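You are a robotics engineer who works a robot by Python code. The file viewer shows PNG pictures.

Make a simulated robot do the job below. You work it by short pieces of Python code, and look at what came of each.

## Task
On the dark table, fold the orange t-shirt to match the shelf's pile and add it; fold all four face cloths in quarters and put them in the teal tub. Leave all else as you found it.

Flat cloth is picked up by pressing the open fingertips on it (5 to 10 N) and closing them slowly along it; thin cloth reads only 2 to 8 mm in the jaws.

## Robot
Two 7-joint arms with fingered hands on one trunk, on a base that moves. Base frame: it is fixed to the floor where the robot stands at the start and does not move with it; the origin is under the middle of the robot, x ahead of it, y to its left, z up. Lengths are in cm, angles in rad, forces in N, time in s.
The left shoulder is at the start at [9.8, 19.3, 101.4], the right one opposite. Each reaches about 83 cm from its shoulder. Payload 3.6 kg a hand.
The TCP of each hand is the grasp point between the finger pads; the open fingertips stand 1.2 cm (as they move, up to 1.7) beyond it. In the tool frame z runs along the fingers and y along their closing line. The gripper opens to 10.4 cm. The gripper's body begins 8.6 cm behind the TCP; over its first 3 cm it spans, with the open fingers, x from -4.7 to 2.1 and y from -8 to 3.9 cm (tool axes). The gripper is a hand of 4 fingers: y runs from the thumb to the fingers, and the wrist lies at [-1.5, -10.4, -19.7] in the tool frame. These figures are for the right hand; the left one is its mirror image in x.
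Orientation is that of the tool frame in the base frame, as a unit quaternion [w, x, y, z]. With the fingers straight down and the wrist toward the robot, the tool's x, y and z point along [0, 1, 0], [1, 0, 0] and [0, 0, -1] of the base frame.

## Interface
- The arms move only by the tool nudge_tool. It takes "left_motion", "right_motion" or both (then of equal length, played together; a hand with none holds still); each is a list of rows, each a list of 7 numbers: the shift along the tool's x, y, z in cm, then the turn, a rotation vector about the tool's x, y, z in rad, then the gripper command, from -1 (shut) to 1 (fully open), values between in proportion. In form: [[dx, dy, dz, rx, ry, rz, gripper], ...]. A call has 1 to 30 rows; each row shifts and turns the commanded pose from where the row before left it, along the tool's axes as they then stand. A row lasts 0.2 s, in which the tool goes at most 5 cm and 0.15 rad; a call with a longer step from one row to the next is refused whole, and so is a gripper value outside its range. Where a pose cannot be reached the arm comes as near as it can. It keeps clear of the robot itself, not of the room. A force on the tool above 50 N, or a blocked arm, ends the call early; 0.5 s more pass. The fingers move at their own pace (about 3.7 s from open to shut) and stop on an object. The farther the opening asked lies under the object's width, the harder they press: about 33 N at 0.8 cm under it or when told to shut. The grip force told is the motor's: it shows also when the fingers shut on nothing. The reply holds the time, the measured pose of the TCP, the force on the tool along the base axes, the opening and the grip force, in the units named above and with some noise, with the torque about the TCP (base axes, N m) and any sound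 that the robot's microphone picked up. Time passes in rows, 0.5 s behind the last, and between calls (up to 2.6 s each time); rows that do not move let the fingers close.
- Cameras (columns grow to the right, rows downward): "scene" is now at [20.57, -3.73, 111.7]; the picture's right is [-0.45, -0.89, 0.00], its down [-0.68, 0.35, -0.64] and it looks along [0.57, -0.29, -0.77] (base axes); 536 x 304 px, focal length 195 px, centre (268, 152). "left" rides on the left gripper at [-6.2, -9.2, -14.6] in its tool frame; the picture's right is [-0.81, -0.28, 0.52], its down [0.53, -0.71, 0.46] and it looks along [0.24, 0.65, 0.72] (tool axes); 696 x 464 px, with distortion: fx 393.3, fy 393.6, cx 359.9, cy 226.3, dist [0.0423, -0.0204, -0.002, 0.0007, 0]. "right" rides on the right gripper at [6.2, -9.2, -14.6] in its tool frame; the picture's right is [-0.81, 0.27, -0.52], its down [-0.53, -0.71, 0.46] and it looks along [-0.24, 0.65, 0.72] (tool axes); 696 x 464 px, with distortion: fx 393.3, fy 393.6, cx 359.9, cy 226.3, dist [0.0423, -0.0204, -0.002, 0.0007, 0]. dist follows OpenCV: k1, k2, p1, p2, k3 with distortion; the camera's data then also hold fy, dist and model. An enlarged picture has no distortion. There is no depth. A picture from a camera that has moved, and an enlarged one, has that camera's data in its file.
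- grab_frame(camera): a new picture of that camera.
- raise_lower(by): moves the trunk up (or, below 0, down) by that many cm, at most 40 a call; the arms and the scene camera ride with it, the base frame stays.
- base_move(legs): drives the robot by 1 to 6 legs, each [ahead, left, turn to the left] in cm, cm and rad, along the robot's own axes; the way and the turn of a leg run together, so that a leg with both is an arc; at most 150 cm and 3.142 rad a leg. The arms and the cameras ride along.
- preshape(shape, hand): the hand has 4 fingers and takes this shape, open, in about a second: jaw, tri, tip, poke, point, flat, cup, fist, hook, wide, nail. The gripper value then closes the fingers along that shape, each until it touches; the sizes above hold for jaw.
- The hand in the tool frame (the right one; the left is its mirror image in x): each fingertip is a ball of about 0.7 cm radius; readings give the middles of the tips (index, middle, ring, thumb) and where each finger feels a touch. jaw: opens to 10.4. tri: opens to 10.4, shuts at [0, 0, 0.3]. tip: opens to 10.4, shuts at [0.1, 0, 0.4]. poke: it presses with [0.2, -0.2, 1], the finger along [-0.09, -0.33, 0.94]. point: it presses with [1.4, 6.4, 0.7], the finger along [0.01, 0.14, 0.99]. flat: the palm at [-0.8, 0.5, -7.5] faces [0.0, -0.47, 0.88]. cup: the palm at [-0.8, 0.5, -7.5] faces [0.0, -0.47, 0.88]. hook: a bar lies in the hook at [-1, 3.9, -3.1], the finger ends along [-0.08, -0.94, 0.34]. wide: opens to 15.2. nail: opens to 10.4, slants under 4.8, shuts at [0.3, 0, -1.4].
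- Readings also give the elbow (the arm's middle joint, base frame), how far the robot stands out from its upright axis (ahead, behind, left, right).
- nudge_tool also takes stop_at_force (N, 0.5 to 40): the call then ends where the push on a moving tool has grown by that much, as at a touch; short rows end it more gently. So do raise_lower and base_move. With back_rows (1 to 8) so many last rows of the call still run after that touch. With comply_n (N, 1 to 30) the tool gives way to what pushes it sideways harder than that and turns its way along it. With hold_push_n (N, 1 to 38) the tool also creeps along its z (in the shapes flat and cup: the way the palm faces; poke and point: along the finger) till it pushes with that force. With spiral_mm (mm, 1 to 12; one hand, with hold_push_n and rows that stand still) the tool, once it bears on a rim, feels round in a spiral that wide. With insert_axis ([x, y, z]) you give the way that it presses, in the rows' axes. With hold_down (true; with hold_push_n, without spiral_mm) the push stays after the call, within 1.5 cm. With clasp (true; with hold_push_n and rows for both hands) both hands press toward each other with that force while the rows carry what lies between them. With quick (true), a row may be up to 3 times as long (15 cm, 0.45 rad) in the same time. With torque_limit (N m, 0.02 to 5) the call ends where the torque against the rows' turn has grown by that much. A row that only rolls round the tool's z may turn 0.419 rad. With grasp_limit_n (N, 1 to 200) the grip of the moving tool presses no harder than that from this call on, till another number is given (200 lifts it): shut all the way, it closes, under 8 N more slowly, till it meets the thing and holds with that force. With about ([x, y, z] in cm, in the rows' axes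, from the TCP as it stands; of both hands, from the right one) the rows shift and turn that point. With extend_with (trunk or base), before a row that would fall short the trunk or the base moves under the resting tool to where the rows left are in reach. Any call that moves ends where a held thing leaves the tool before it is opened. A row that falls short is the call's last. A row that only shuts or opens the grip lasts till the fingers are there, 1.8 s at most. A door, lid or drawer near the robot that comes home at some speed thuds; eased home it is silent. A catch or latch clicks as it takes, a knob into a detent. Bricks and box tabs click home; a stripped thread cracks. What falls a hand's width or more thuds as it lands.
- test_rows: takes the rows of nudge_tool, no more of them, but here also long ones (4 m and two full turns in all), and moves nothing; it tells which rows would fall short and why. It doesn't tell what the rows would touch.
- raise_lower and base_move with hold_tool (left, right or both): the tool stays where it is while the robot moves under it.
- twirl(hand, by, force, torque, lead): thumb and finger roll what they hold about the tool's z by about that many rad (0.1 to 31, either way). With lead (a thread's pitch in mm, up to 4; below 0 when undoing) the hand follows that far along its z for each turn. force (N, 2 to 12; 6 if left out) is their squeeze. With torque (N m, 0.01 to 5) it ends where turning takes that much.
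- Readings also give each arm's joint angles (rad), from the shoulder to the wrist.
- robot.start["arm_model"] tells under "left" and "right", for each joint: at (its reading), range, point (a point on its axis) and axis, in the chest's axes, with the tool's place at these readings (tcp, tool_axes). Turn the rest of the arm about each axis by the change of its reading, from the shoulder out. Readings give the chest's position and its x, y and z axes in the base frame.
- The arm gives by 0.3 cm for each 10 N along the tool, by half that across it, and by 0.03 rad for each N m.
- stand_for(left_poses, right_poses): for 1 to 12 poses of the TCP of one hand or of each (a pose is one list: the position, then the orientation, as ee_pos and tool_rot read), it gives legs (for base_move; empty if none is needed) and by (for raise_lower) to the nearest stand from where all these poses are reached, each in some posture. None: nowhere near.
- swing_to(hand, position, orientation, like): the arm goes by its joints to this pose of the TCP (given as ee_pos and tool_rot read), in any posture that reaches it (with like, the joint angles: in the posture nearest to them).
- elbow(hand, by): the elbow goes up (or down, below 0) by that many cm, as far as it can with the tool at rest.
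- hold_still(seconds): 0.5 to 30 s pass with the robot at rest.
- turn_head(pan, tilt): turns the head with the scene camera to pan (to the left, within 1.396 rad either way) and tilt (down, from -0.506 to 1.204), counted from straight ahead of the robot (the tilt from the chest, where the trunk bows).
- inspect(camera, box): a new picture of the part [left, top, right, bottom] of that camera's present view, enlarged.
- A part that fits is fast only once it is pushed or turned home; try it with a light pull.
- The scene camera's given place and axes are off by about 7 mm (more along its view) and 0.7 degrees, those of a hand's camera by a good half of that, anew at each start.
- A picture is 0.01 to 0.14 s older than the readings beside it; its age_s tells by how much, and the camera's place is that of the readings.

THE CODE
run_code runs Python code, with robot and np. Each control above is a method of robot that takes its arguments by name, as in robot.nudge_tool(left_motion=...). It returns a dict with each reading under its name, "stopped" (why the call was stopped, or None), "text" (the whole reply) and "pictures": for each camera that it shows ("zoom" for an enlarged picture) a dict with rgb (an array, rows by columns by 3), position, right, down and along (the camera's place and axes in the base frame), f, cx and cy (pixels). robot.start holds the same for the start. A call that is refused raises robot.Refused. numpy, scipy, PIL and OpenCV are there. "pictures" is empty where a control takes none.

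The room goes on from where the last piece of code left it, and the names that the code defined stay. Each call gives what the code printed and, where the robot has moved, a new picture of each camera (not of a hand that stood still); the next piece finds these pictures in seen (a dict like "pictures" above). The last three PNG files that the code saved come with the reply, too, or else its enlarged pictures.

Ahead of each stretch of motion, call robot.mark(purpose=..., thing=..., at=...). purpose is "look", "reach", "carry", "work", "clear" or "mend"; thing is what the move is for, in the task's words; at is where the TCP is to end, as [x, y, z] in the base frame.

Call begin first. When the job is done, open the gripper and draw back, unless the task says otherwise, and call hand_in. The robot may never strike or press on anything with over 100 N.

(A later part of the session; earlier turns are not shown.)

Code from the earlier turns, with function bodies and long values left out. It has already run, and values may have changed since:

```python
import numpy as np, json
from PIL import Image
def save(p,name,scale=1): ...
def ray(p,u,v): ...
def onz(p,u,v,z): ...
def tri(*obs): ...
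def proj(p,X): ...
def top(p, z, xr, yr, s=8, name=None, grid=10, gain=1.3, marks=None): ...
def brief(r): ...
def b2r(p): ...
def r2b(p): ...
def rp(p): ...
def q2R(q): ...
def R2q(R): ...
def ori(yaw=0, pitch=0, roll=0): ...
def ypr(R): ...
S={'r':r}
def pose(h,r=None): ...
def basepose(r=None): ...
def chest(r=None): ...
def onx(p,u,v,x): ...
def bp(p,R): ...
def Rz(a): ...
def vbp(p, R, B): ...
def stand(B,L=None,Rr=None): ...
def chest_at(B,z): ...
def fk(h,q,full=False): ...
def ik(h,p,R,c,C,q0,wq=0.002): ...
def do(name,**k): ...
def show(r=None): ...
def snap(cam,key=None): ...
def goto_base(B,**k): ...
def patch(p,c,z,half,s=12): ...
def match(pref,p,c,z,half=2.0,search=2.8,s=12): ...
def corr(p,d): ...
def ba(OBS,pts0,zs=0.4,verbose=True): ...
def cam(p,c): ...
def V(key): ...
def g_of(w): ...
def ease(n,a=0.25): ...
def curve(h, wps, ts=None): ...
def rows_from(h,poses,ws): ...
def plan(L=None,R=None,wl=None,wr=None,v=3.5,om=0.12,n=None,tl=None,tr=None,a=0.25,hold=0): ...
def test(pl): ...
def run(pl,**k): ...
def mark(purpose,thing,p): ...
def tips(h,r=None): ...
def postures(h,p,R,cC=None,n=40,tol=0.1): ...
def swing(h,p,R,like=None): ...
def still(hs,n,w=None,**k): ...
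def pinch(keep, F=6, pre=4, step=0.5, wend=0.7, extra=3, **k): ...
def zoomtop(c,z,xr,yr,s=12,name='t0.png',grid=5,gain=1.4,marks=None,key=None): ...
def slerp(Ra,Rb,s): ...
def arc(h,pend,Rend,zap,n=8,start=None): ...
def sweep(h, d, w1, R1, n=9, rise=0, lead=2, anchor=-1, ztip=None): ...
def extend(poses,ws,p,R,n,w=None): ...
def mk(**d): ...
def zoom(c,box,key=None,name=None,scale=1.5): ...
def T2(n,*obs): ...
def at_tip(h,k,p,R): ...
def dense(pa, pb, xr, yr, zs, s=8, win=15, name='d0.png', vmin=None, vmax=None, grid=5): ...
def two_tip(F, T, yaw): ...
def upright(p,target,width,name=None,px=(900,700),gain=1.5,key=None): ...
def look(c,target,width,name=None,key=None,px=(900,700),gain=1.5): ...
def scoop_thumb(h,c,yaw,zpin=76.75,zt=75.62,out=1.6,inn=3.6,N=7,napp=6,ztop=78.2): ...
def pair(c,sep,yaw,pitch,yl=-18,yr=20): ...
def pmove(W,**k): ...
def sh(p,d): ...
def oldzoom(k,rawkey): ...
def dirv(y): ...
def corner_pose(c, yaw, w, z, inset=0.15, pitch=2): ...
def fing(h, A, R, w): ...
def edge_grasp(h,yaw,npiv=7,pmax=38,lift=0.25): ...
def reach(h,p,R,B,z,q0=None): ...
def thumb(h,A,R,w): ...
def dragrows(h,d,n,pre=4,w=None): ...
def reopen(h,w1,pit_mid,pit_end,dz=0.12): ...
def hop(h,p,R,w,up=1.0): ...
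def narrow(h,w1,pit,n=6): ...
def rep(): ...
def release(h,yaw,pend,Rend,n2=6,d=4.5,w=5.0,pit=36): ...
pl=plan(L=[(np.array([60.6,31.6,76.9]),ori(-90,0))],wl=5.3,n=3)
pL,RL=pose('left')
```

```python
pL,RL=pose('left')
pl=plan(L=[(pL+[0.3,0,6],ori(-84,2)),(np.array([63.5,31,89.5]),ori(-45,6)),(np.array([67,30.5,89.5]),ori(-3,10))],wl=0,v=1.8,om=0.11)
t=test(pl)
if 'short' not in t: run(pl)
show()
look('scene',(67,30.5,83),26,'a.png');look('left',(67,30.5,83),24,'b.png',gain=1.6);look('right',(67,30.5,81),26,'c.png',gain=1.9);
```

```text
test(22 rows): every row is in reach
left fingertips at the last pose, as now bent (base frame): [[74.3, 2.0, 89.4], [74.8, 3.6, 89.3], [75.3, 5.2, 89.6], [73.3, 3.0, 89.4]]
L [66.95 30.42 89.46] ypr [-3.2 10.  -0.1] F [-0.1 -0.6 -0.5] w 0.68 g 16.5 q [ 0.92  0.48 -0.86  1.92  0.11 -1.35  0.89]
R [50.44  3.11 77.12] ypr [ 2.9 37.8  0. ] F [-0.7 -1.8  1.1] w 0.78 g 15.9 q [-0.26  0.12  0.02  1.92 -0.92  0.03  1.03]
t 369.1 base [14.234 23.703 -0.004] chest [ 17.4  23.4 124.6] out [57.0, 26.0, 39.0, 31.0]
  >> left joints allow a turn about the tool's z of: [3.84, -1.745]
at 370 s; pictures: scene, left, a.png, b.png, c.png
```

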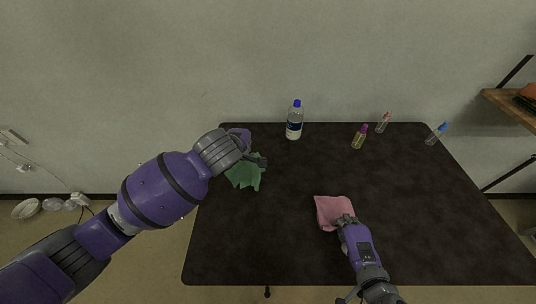

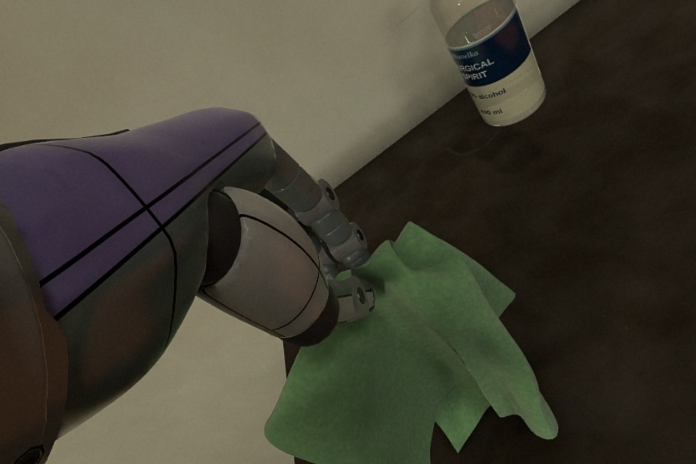

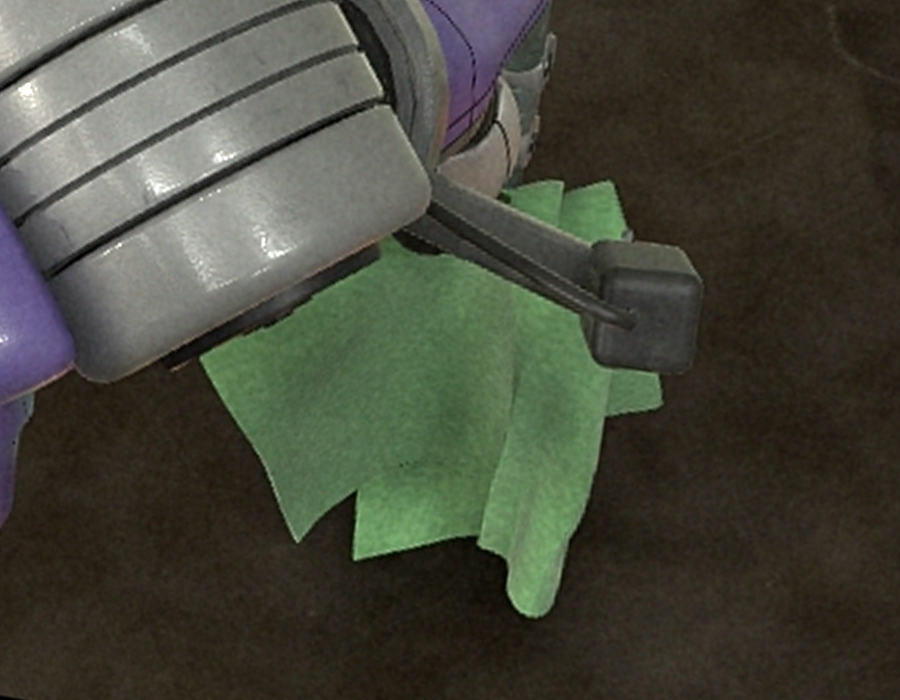

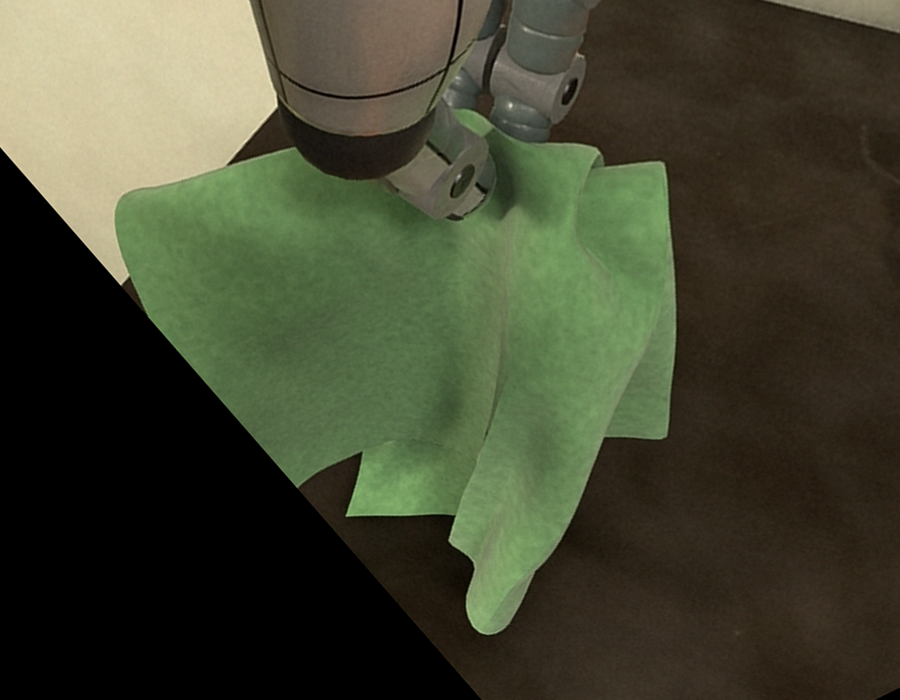

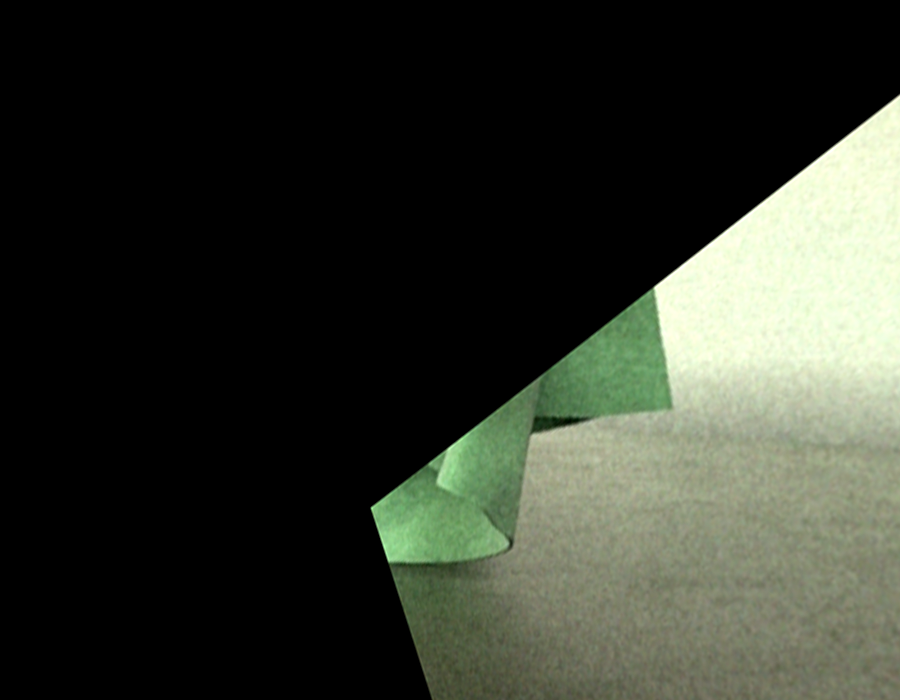

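```python
mark('work','green face cloth',(51.5,36,77.1))
W=[((66.6,31.0,87.2),12),((64,33.6,85.6),16),((60.5,35.5,83),24),((56.5,36,79.6),32),((53,36,77.5),37),((51.5,36,77.1),38)]
pl=plan(L=[(np.array(x),ori(-3,p)) for x,p in W],wl=0,v=1.6,om=0.07)
t=test(pl)
if 'short' not in t: run(pl)
show()
zoomtop('scene',75.6,(42,70),(18,50),s=22,name='t0.png',grid=5);
look('left',(55,36,76),22,'b.png',gain=1.6);look('right',(56,36,76),22,'c.png',gain=1.9);
```

```text
test(20 rows): every row is in reach
left fingertips at the last pose, as now bent (base frame): [[62.1, 12.9, 77.5], [62.6, 14.6, 77.4], [63.0, 16.2, 77.5], [61.2, 14.0, 77.0]]
L [51.53 35.99 77.08] ypr [-3.2 37.9  0.1] F [ 0.3 -0.4 -0.1] w 0.68 g 15.9 q [ 0.14  0.65 -0.86  1.9  -1.27 -0.85  1.76]
R [50.44  3.11 77.12] ypr [ 2.9 37.8  0. ] F [-0.9 -1.8  1.2] w 0.78 g 15.5 q [-0.26  0.12  0.02  1.92 -0.92  0.03  1.03]
t 373.8 base [14.234 23.703 -0.004] chest [ 17.4  23.4 124.6] out [40.0, 26.0, 44.0, 31.0]
  >> left joints allow a turn about the tool's z of: [2.269, -1.222]
at 374 s; pictures: scene, left, t0.png, b.png, c.png
```

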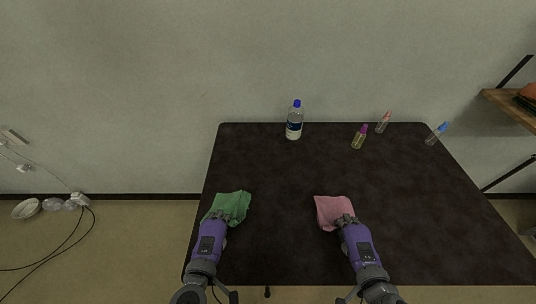

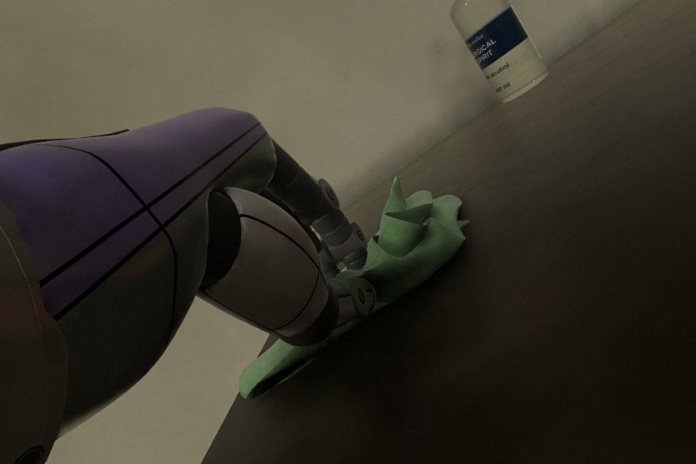

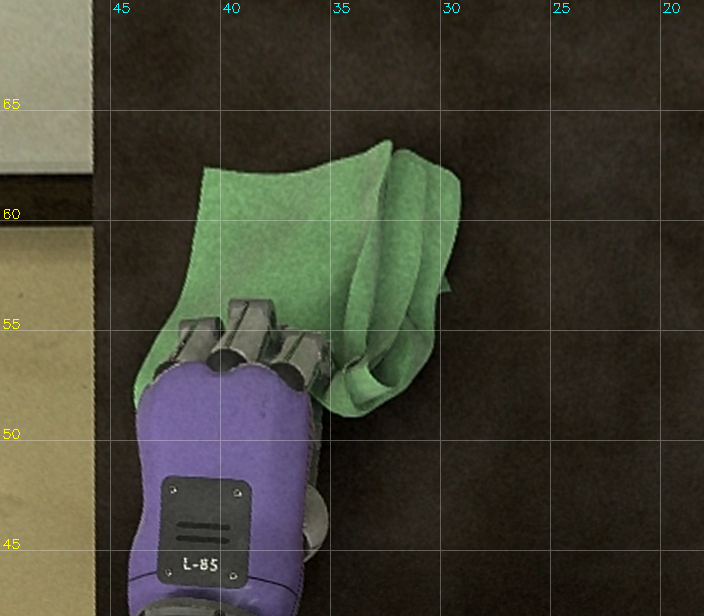

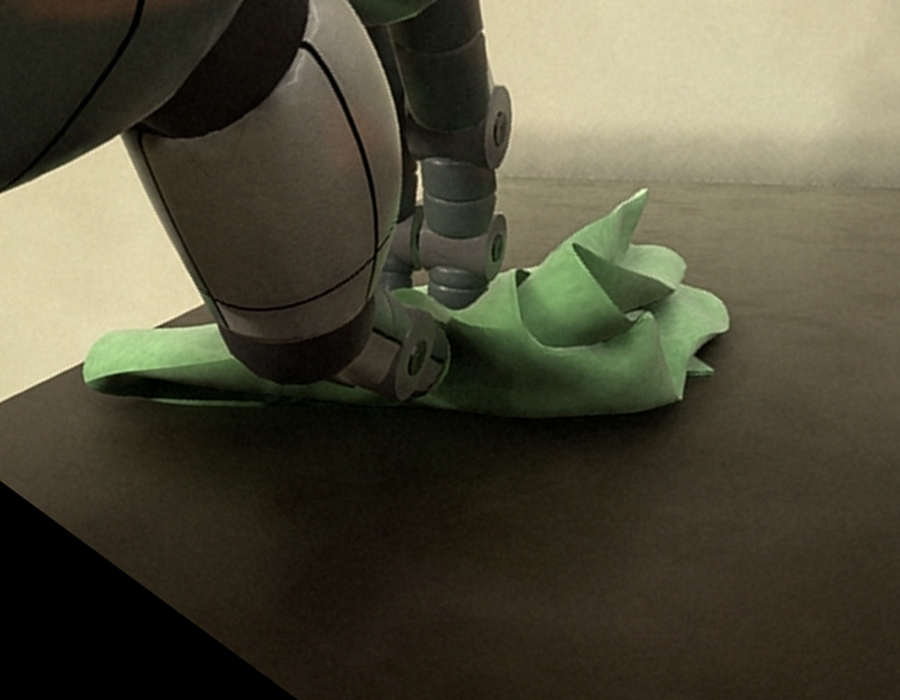

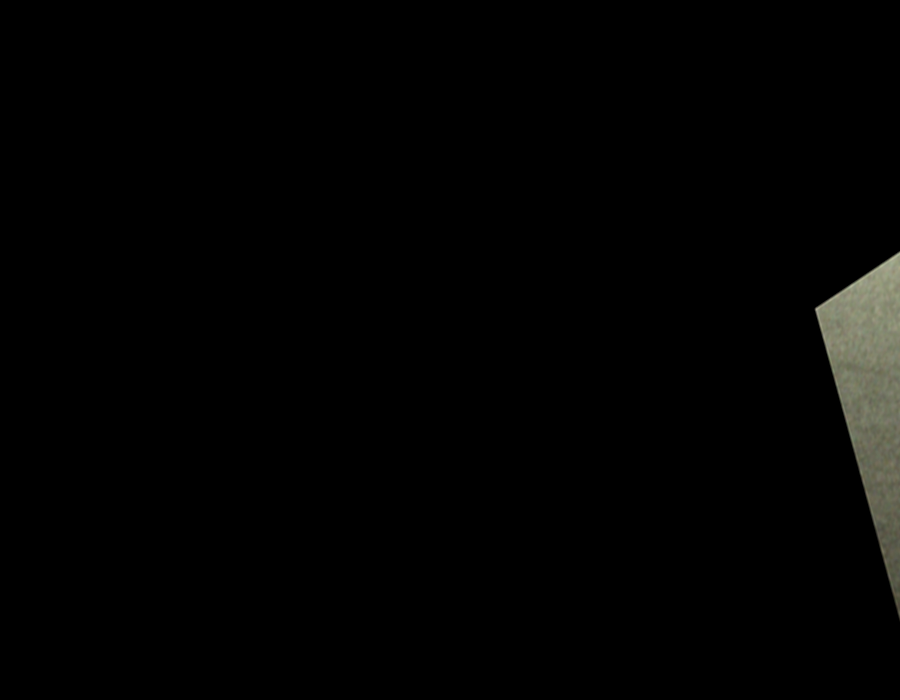

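```python
mark('clear','green face cloth',(50,38,83))
pl=mk(left=release('left',-3,(50,38.5,83),ori(-20,24)))
t=test(pl)
if 'short' not in t: run(pl)
show()
zoomtop('scene',75.6,(42,70),(18,50),s=22,name='t0.png',grid=5);
look('left',(56,36,76),22,'b.png',gain=1.6);look('scene',(56,36,76),22,'c.png',gain=1.6);
```

```text
test(18 rows): every row is in reach
left fingertips at the last pose, as now bent (base frame): [[61.3, 15.6, 83.1], [62.3, 17.0, 83.1], [63.2, 18.5, 83.3], [60.7, 17.0, 83.0]]
L [49.99 38.47 83.06] ypr [-19.9  24.1   0.1] F [ 0.4 -0.5 -0.3] w 4.94 g 0.1 q [ 0.26  1.06 -0.87  2.26 -0.57 -0.7   1.37]
R [50.45  3.11 77.12] ypr [ 2.9 37.8  0. ] F [-0.8 -1.8  1.4] w 0.78 g 16.1 q [-0.26  0.12  0.02  1.92 -0.92  0.03  1.03]
t 377.7 base [14.234 23.703 -0.004] chest [ 17.4  23.4 124.6] out [41.0, 26.0, 53.0, 31.0]
  >> left joints allow a turn about the tool's z of: [1.396, -2.094]
at 378 s; pictures: scene, left, t0.png, b.png, c.png
```

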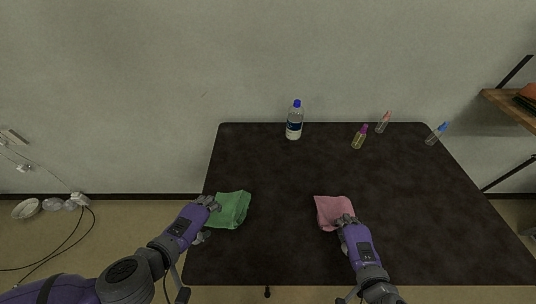

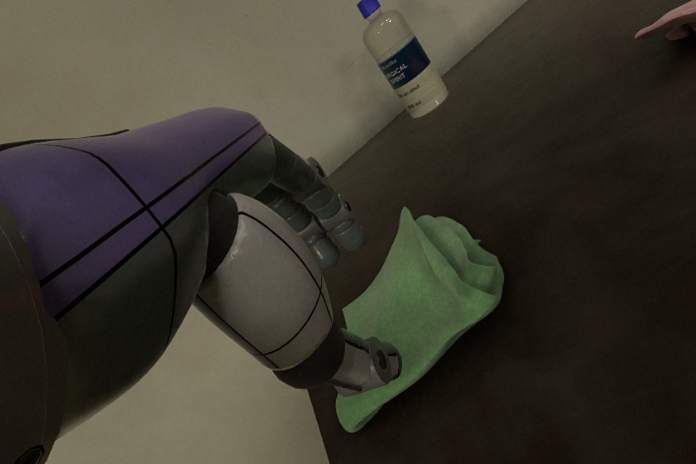

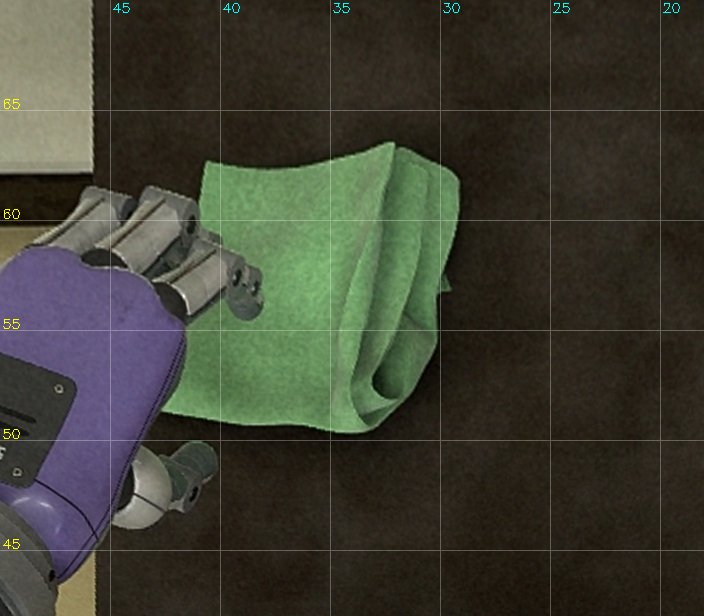

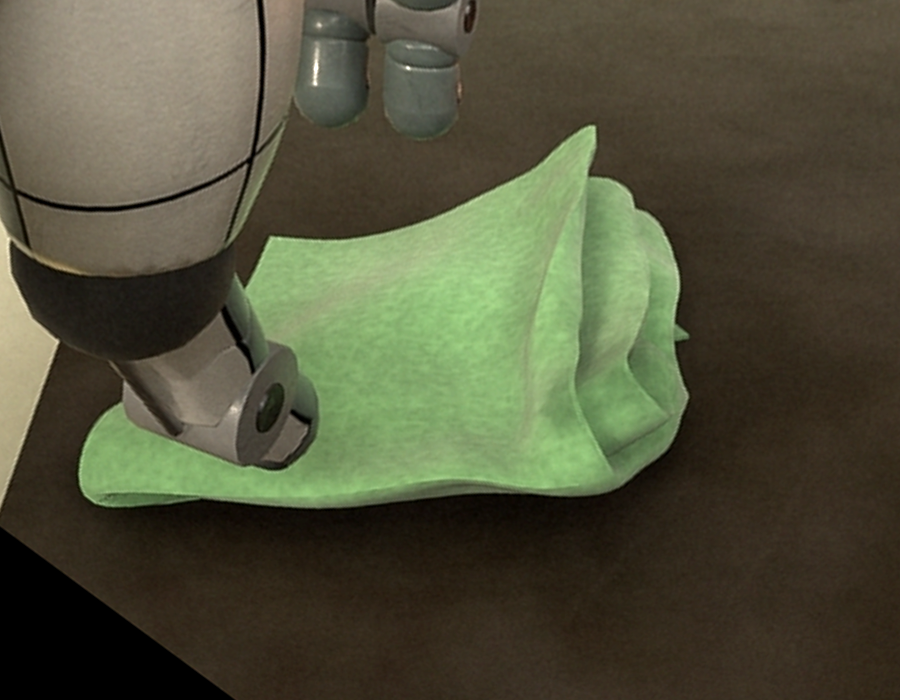

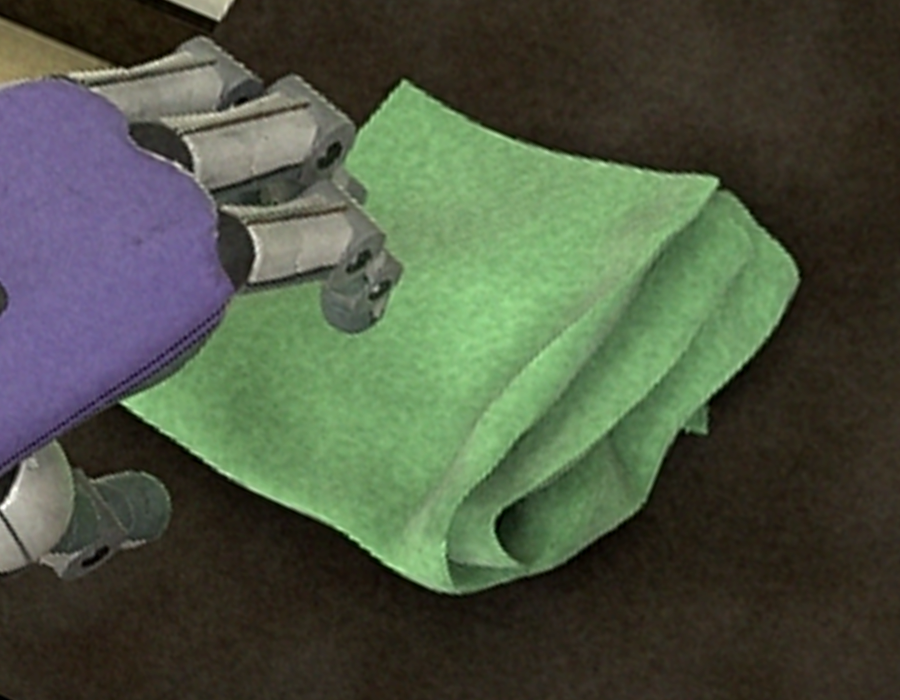

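```python
print(stand((2,8,0),L=[(np.array([36,36.5,75.3]),ori(-5,38)),(np.array([52,36.5,76.5]),ori(0,-6))],Rr=[(np.array([35.5,-12.6,75.3]),ori(3,38))]))
mark('carry','pink face cloth',(38.2,-12.6,77.1))
goto_base([2,8,0],hold_tool='left')
show()
zoomtop('scene',75.6,(32,70),(-24,50),s=14,name='t0.png',grid=5);
look('left',(56,36,76),22,'b.png',gain=1.6);look('scene',(44,-12,76),22,'c.png',gain=1.6);
```

```text
legs: [] by: 0.0
L [50.32 38.01 83.03] ypr [-20.2  24.1  -0. ] F [ 0.3 -0.5 -0.1] w 4.94 g 0.1 q [ 0.54  1.21 -0.8   1.76 -0.38 -0.13  1.5 ]
R [ 38.53 -12.93  77.13] ypr [ 2.9 37.8  0. ] F [-1.  -1.6  1.3] w 0.78 g 15.4 q [-0.26  0.12  0.02  1.91 -0.92  0.04  1.02]
t 382.5 base [ 2.033  7.109 -0.001] chest [  5.4   7.3 124.7] out [53.0, 26.0, 55.0, 31.0]
at 382 s; pictures: scene, right, left, t0.png, b.png, c.png
```

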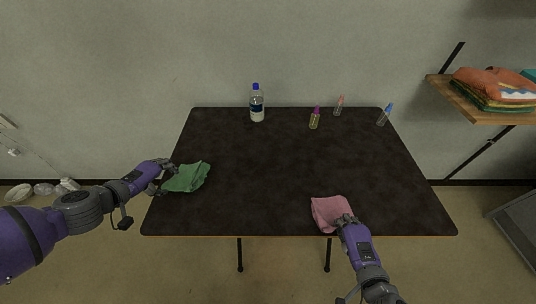

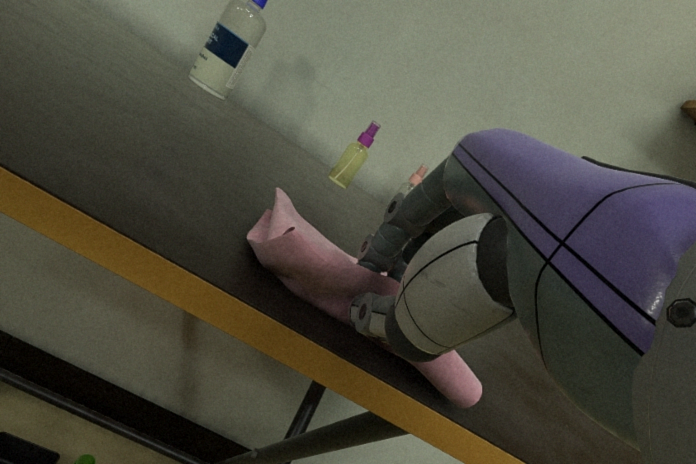

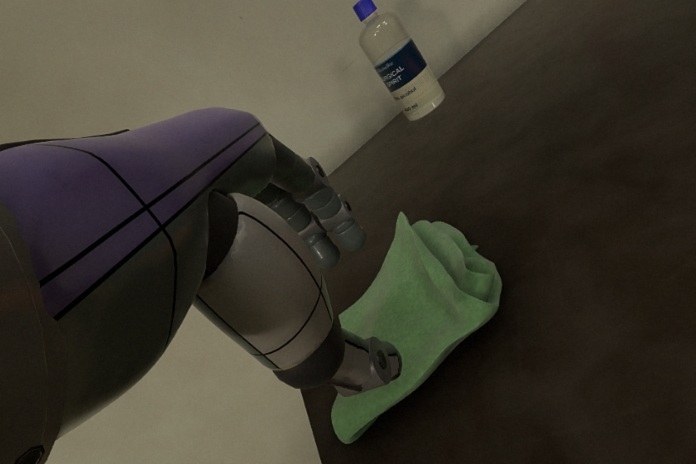

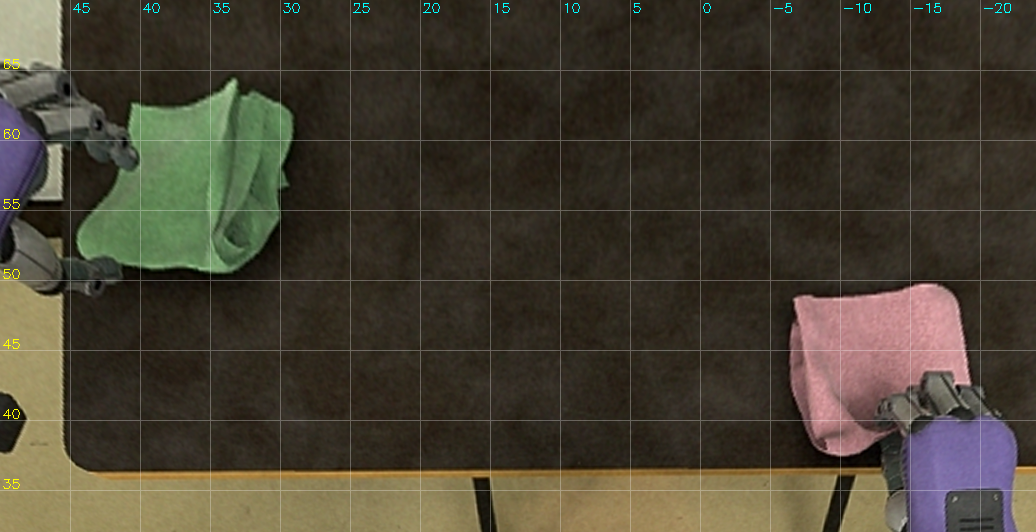

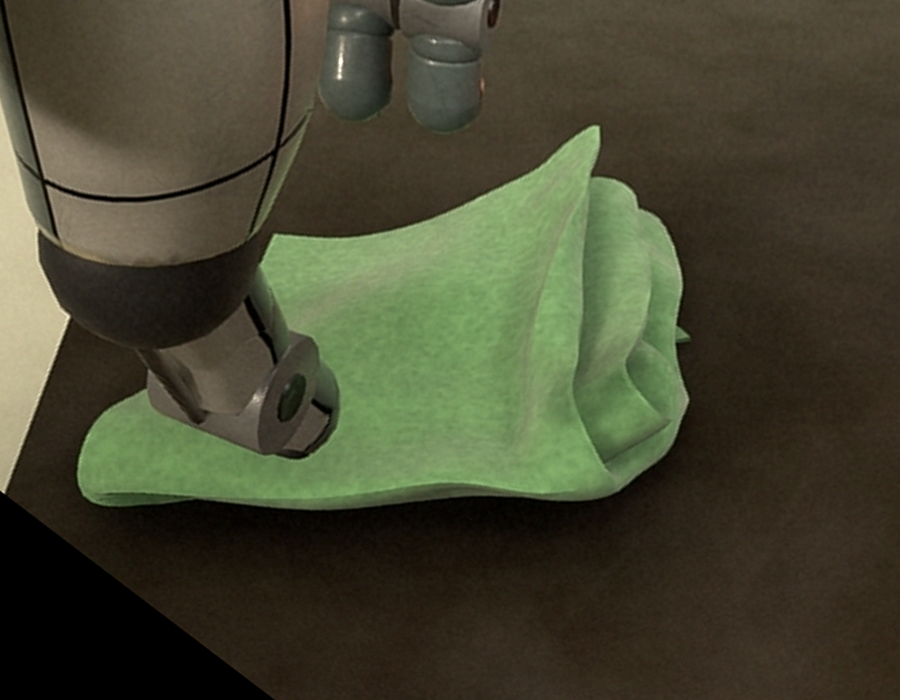

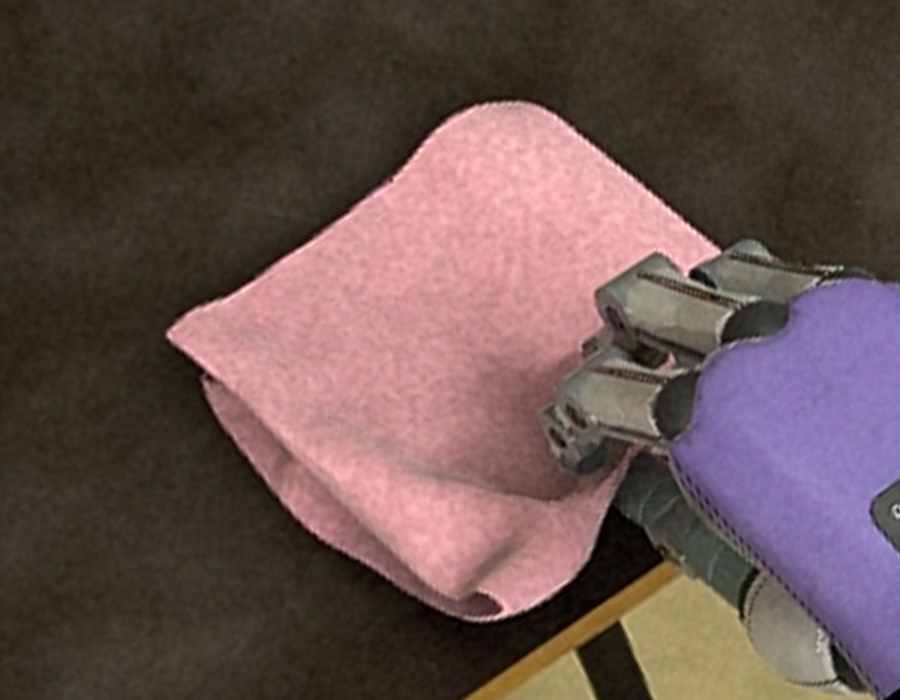

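```python
R_=ori(-8,-2);A=np.array([54.8,35.9,77.0])
pL=fing('left',A,R_,5.5)
mark('reach','green face cloth',pL)
pl=plan(L=[(pL+[0,0.5,3],R_),(pL,R_)],wl=5.5,v=2.2,om=0.1)
t=test(pl)
if 'short' not in t: run(pl)
show();rep()
a=top(cam(snap('left'),'left'),75,(30,66),(22,50),20,None,5,1.5,marks=list(tips('left')))
b=top(cam(snap('right'),'right'),75,(30,66),(-24,4),20,None,5,1.7,marks=list(tips('right')))
Image.fromarray(np.hstack([a,b])).save('a.png')
```

```text
test(8 rows): every row is in reach
left fingertips at the last pose, as now bent (base frame): [[63.6, 12.0, 77.0], [64.4, 13.5, 77.0], [65.3, 14.9, 77.4], [58.3, 15.8, 77.3]]
L [51.24 36.07 77.48] ypr [-8.  -1.9  0.1] F [ 0.3 -0.4  0.1] w 5.36 g 0.1 q [ 1.31  1.06 -1.61  1.64  0.58 -0.57  1.  ]
R [ 38.53 -12.97  77.13] ypr [ 2.9 37.8  0. ] F [-1.  -1.6  1.3] w 0.78 g 16.0 q [-0.26  0.12  0.02  1.91 -0.92  0.04  1.02]
t 384.6 base [ 2.033  7.109 -0.001] chest [  5.4   7.3 124.7] out [56.0, 26.0, 52.0, 31.0]
  >> left joints allow a turn about the tool's z of: [0.175, -2.793]
['left_ft_torque: [0.08, 0.03, 0.0]', 'right_ft_torque: [0.12, 0.1, 0.21]']
[[54.5, 35.02, 76.95], [54.74, 36.71, 77.02], [47.87, 36.56, 77.39]] [[39.54, -12.28, 77.6], [39.66, -13.95, 77.56], [38.31, -13.04, 76.82]]
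at 385 s; pictures: scene, left, a.png
```

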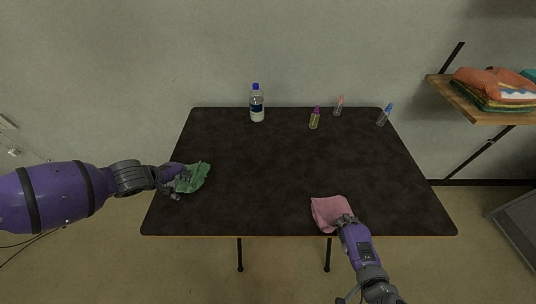

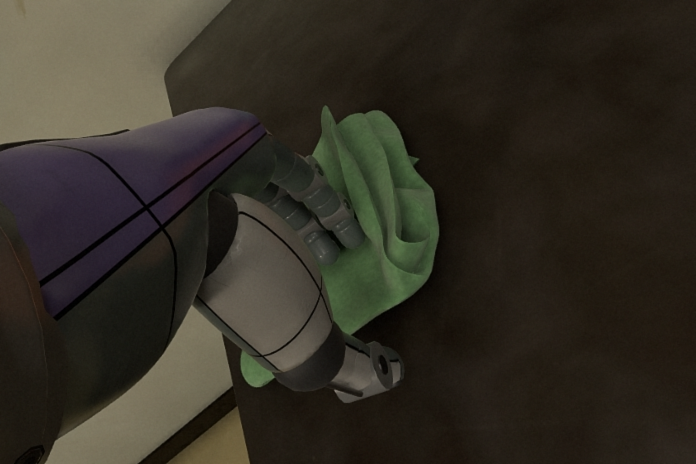

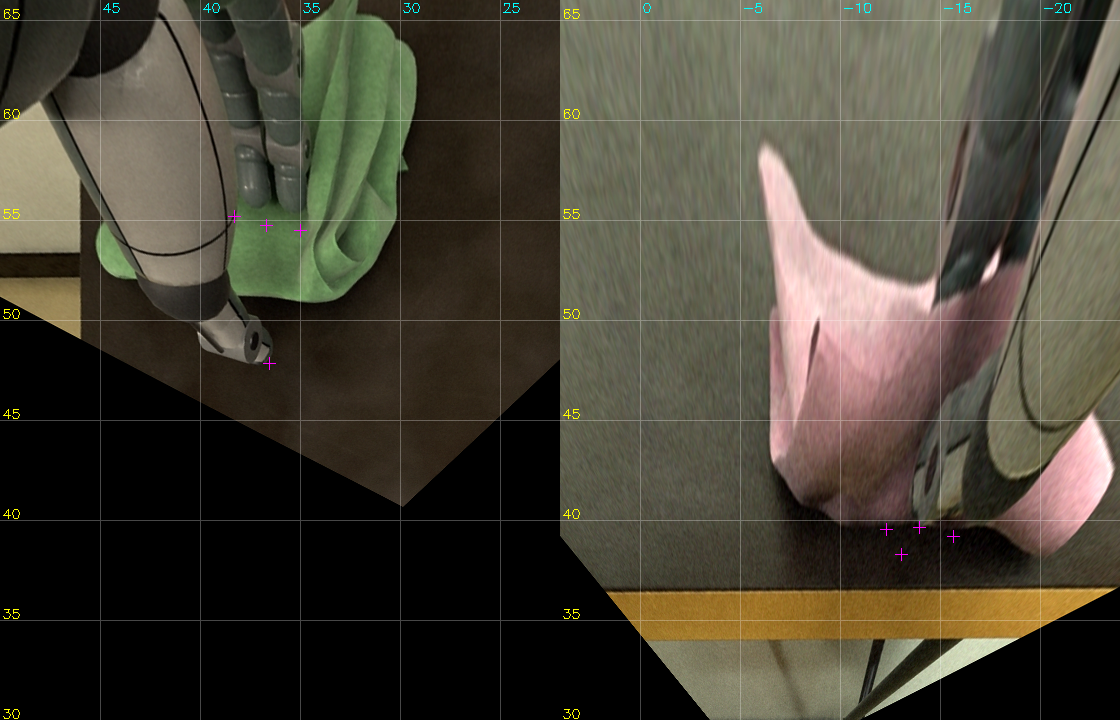

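```python
pL,RL=pose('left');d=np.array([-17.1,-3,0])
mark('work','green face cloth',pL+d)
pl=mk(left=dragrows('left',d,12,pre=4))
t=test(pl)
if 'short' not in t: run(pl,hold_push_n=4)
show();rep()
look('left',(38,33,76),22,'b.png',gain=1.6);look('scene',(39,33,76),22,'c.png',gain=1.6);
a=top(cam(snap('left'),'left'),75,(26,54),(20,48),22,'a.png',5,1.5,marks=list(tips('left')))
```

```text
test(16 rows): every row is in reach
left fingertips at the last pose, as now bent (base frame): [[46.8, 15.5, 77.0], [47.6, 17.0, 77.0], [48.6, 18.4, 77.4], [41.1, 19.5, 77.3]]
L [34.23 33.06 76.61] ypr [-8.  -1.5  0.2] F [ 1.1 -0.4  3.7] w 5.51 g 0.1 q [ 0.87  1.29 -1.5   2.15 -0.06 -0.78  1.47]
R [ 38.52 -12.98  77.13] ypr [ 2.9 37.8  0. ] F [-1.  -1.6  1.2] w 0.78 g 16.2 q [-0.26  0.12  0.02  1.91 -0.92  0.04  1.02]
t 388.1 base [ 2.033  7.109 -0.001] chest [  5.3   7.3 124.7] out [39.0, 26.0, 55.0, 31.0]
  >> left joints allow a turn about the tool's z of: [0.524, -2.094]
['left_ft_torque: [0.04, -0.1, 0.02]', 'right_ft_torque: [0.11, 0.08, 0.2]']
[[37.5, 32.01, 76.11], [37.84, 33.68, 76.1], [30.71, 33.61, 76.39]] [[39.53, -12.29, 77.6], [39.65, -13.97, 77.56], [38.31, -13.05, 76.82]]
at 388 s; pictures: scene, left, b.png, c.png, a.png
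```

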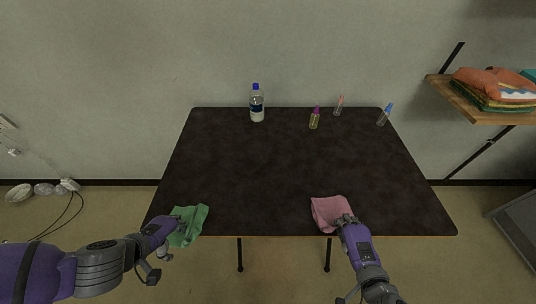

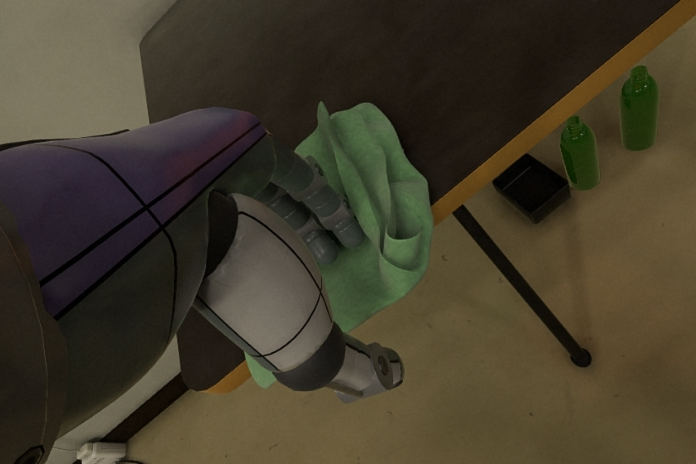

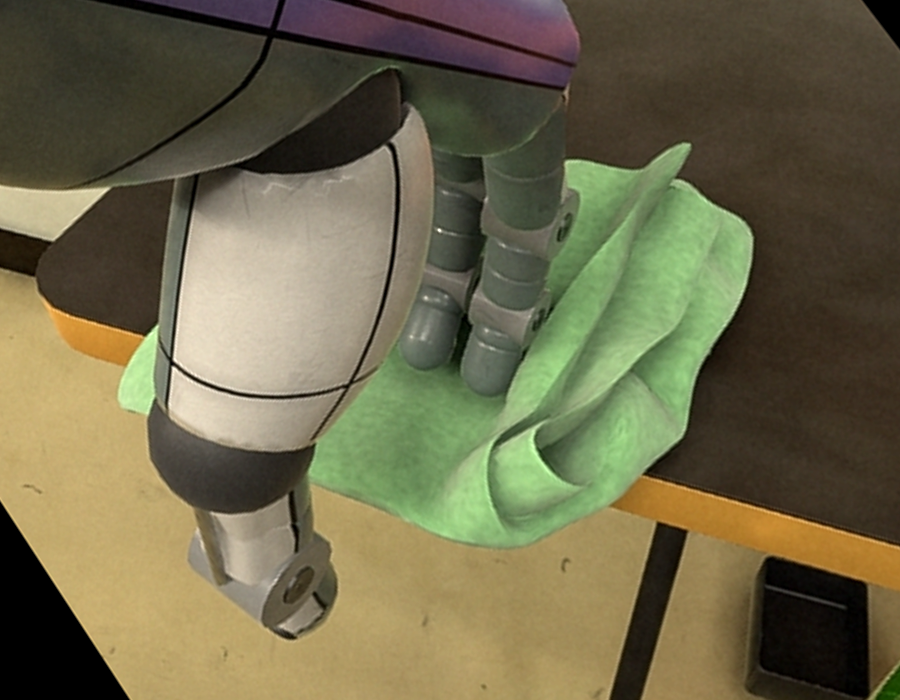

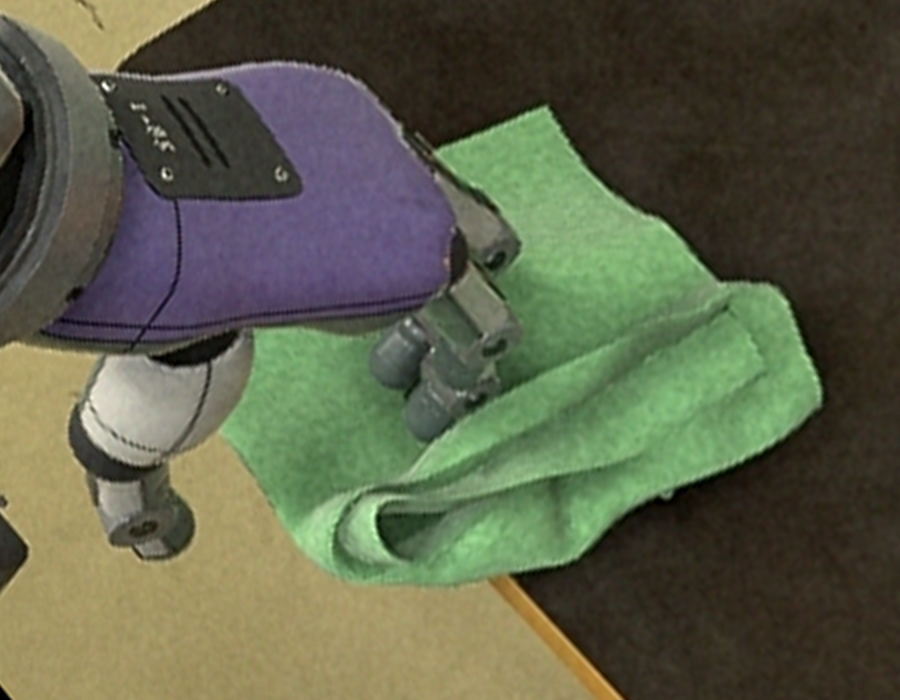

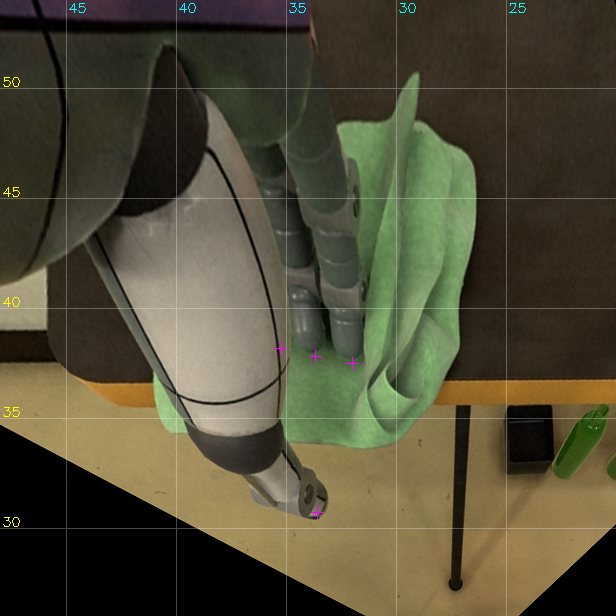

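```python
mark('reach','green face cloth',(36.9,33,75.9))
pl=mk(left=edge_grasp('left',-4))
t=test(pl)
if 'short' not in t:
    run(pl,grasp_limit_n=18);show();rep()
    if S['r']['left_grip_force']<10: still(['left'],3,w=0,grasp_limit_n=20);show()
look('left',(37,33,76),20,'b.png',gain=1.6);look('scene',(39,33,76),22,'c.png',gain=1.6);
```

```text
test(20 rows): every row is in reach
left fingertips at the last pose, as now bent (base frame): [[48.7, 14.5, 76.9], [49.6, 16.0, 77.0], [50.2, 17.6, 77.3], [43.0, 18.0, 74.7]]
L [36.44 32.6  76.42] ypr [-3.7 19.6 -0.4] F [ 0.7 -0.9  4.9] w 0.0 g 18.0 q [ 0.6   1.21 -1.4   2.06 -0.78 -0.9   1.98]
R [ 38.51 -12.98  77.12] ypr [ 2.9 37.8  0. ] F [-0.8 -1.4  1.4] w 0.78 g 16.0 q [-0.26  0.12  0.02  1.92 -0.92  0.03  1.03]
t 392.6 base [ 2.033  7.109 -0.001] chest [  5.4   7.3 124.6] out [39.0, 26.0, 54.0, 31.0]
  >> left joints allow a turn about the tool's z of: [0.873, -2.269]
['left_ft_torque: [0.0, -0.06, 0.03]', 'right_ft_torque: [0.12, 0.12, 0.18]']
[[37.11, 31.97, 76.15], [37.24, 33.62, 76.21], [35.78, 32.71, 75.75]] [[39.52, -12.28, 77.59], [39.64, -13.96, 77.55], [38.3, -13.05, 76.81]]
at 393 s; pictures: scene, left, b.png, c.png
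```

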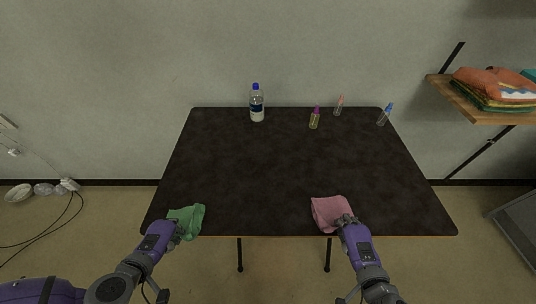

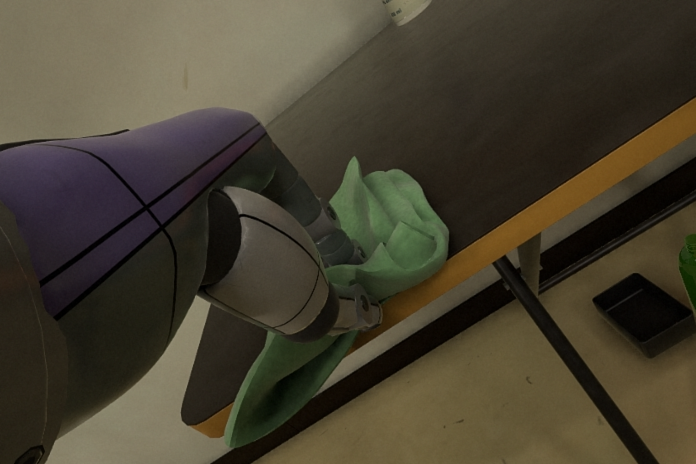

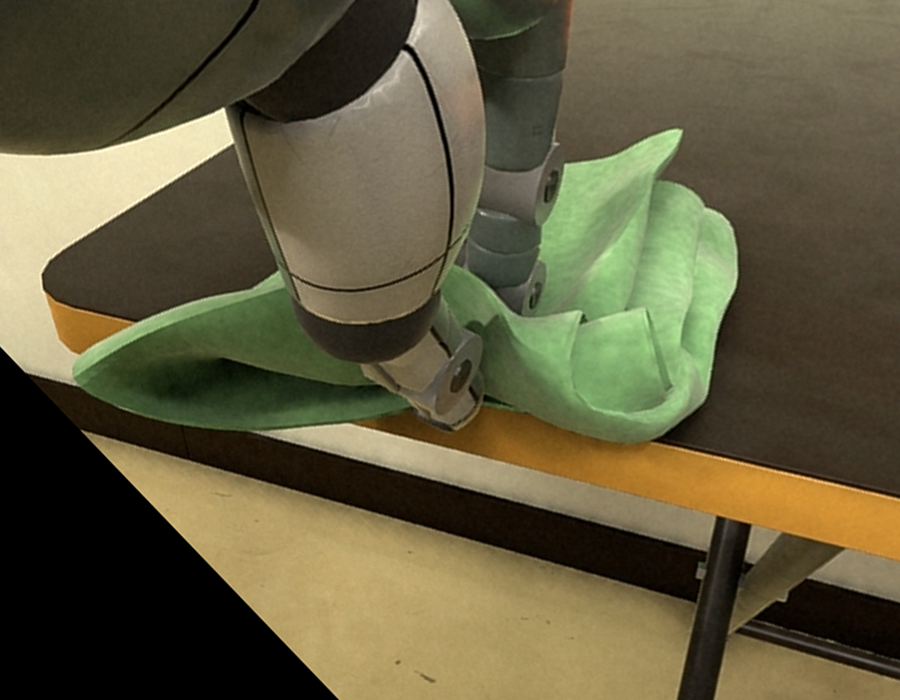

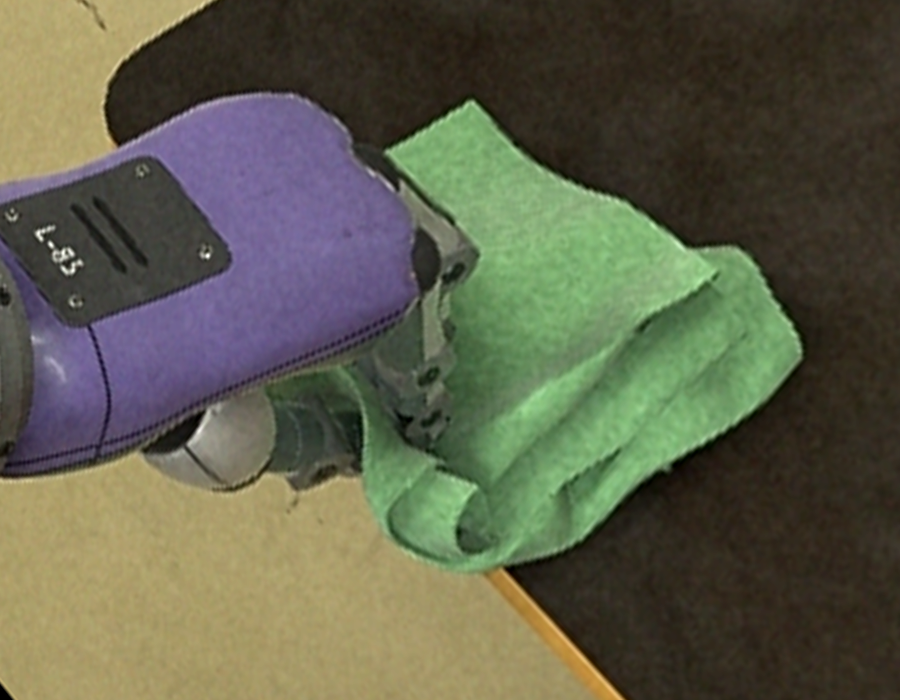

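```python
pL,RL=pose('left')
mark('carry','green face cloth',(50,24,93))
pl=plan(L=[(pL+[1.0,0,4],ori(-4,20)),(np.array([43,30,88]),ori(-6,20)),(np.array([50,24,93]),ori(-10,20))],wl=0,v=2.5,om=0.1)
t=test(pl)
if 'short' not in t: run(pl)
show()
look('scene',(50,24,87),26,'a.png');look('left',(50,24,88),24,'b.png',gain=1.6);
```

```text
test(14 rows): every row is in reach
left fingertips at the last pose, as now bent (base frame): [[55.7, 2.7, 92.4], [56.5, 4.0, 92.5], [56.8, 5.8, 92.7], [54.7, 3.9, 92.0]]
L [49.93 23.97 92.71] ypr [-10.5  19.6   0.4] F [ 0.2 -0.3 -0.4] w 0.0 g 18.2 q [ 1.11  1.09 -1.25  2.25  0.09 -1.    1.28]
R [ 38.53 -12.96  77.13] ypr [ 2.9 37.8  0. ] F [-0.9 -1.5  1.3] w 0.78 g 16.3 q [-0.26  0.12  0.02  1.92 -0.92  0.04  1.03]
t 396.1 base [ 2.033  7.109 -0.001] chest [  5.4   7.3 124.6] out [51.0, 26.0, 52.0, 31.0]
  >> left joints allow a turn about the tool's z of: [0.698, -1.222]
at 397 s; pictures: scene, left, a.png, b.png
```

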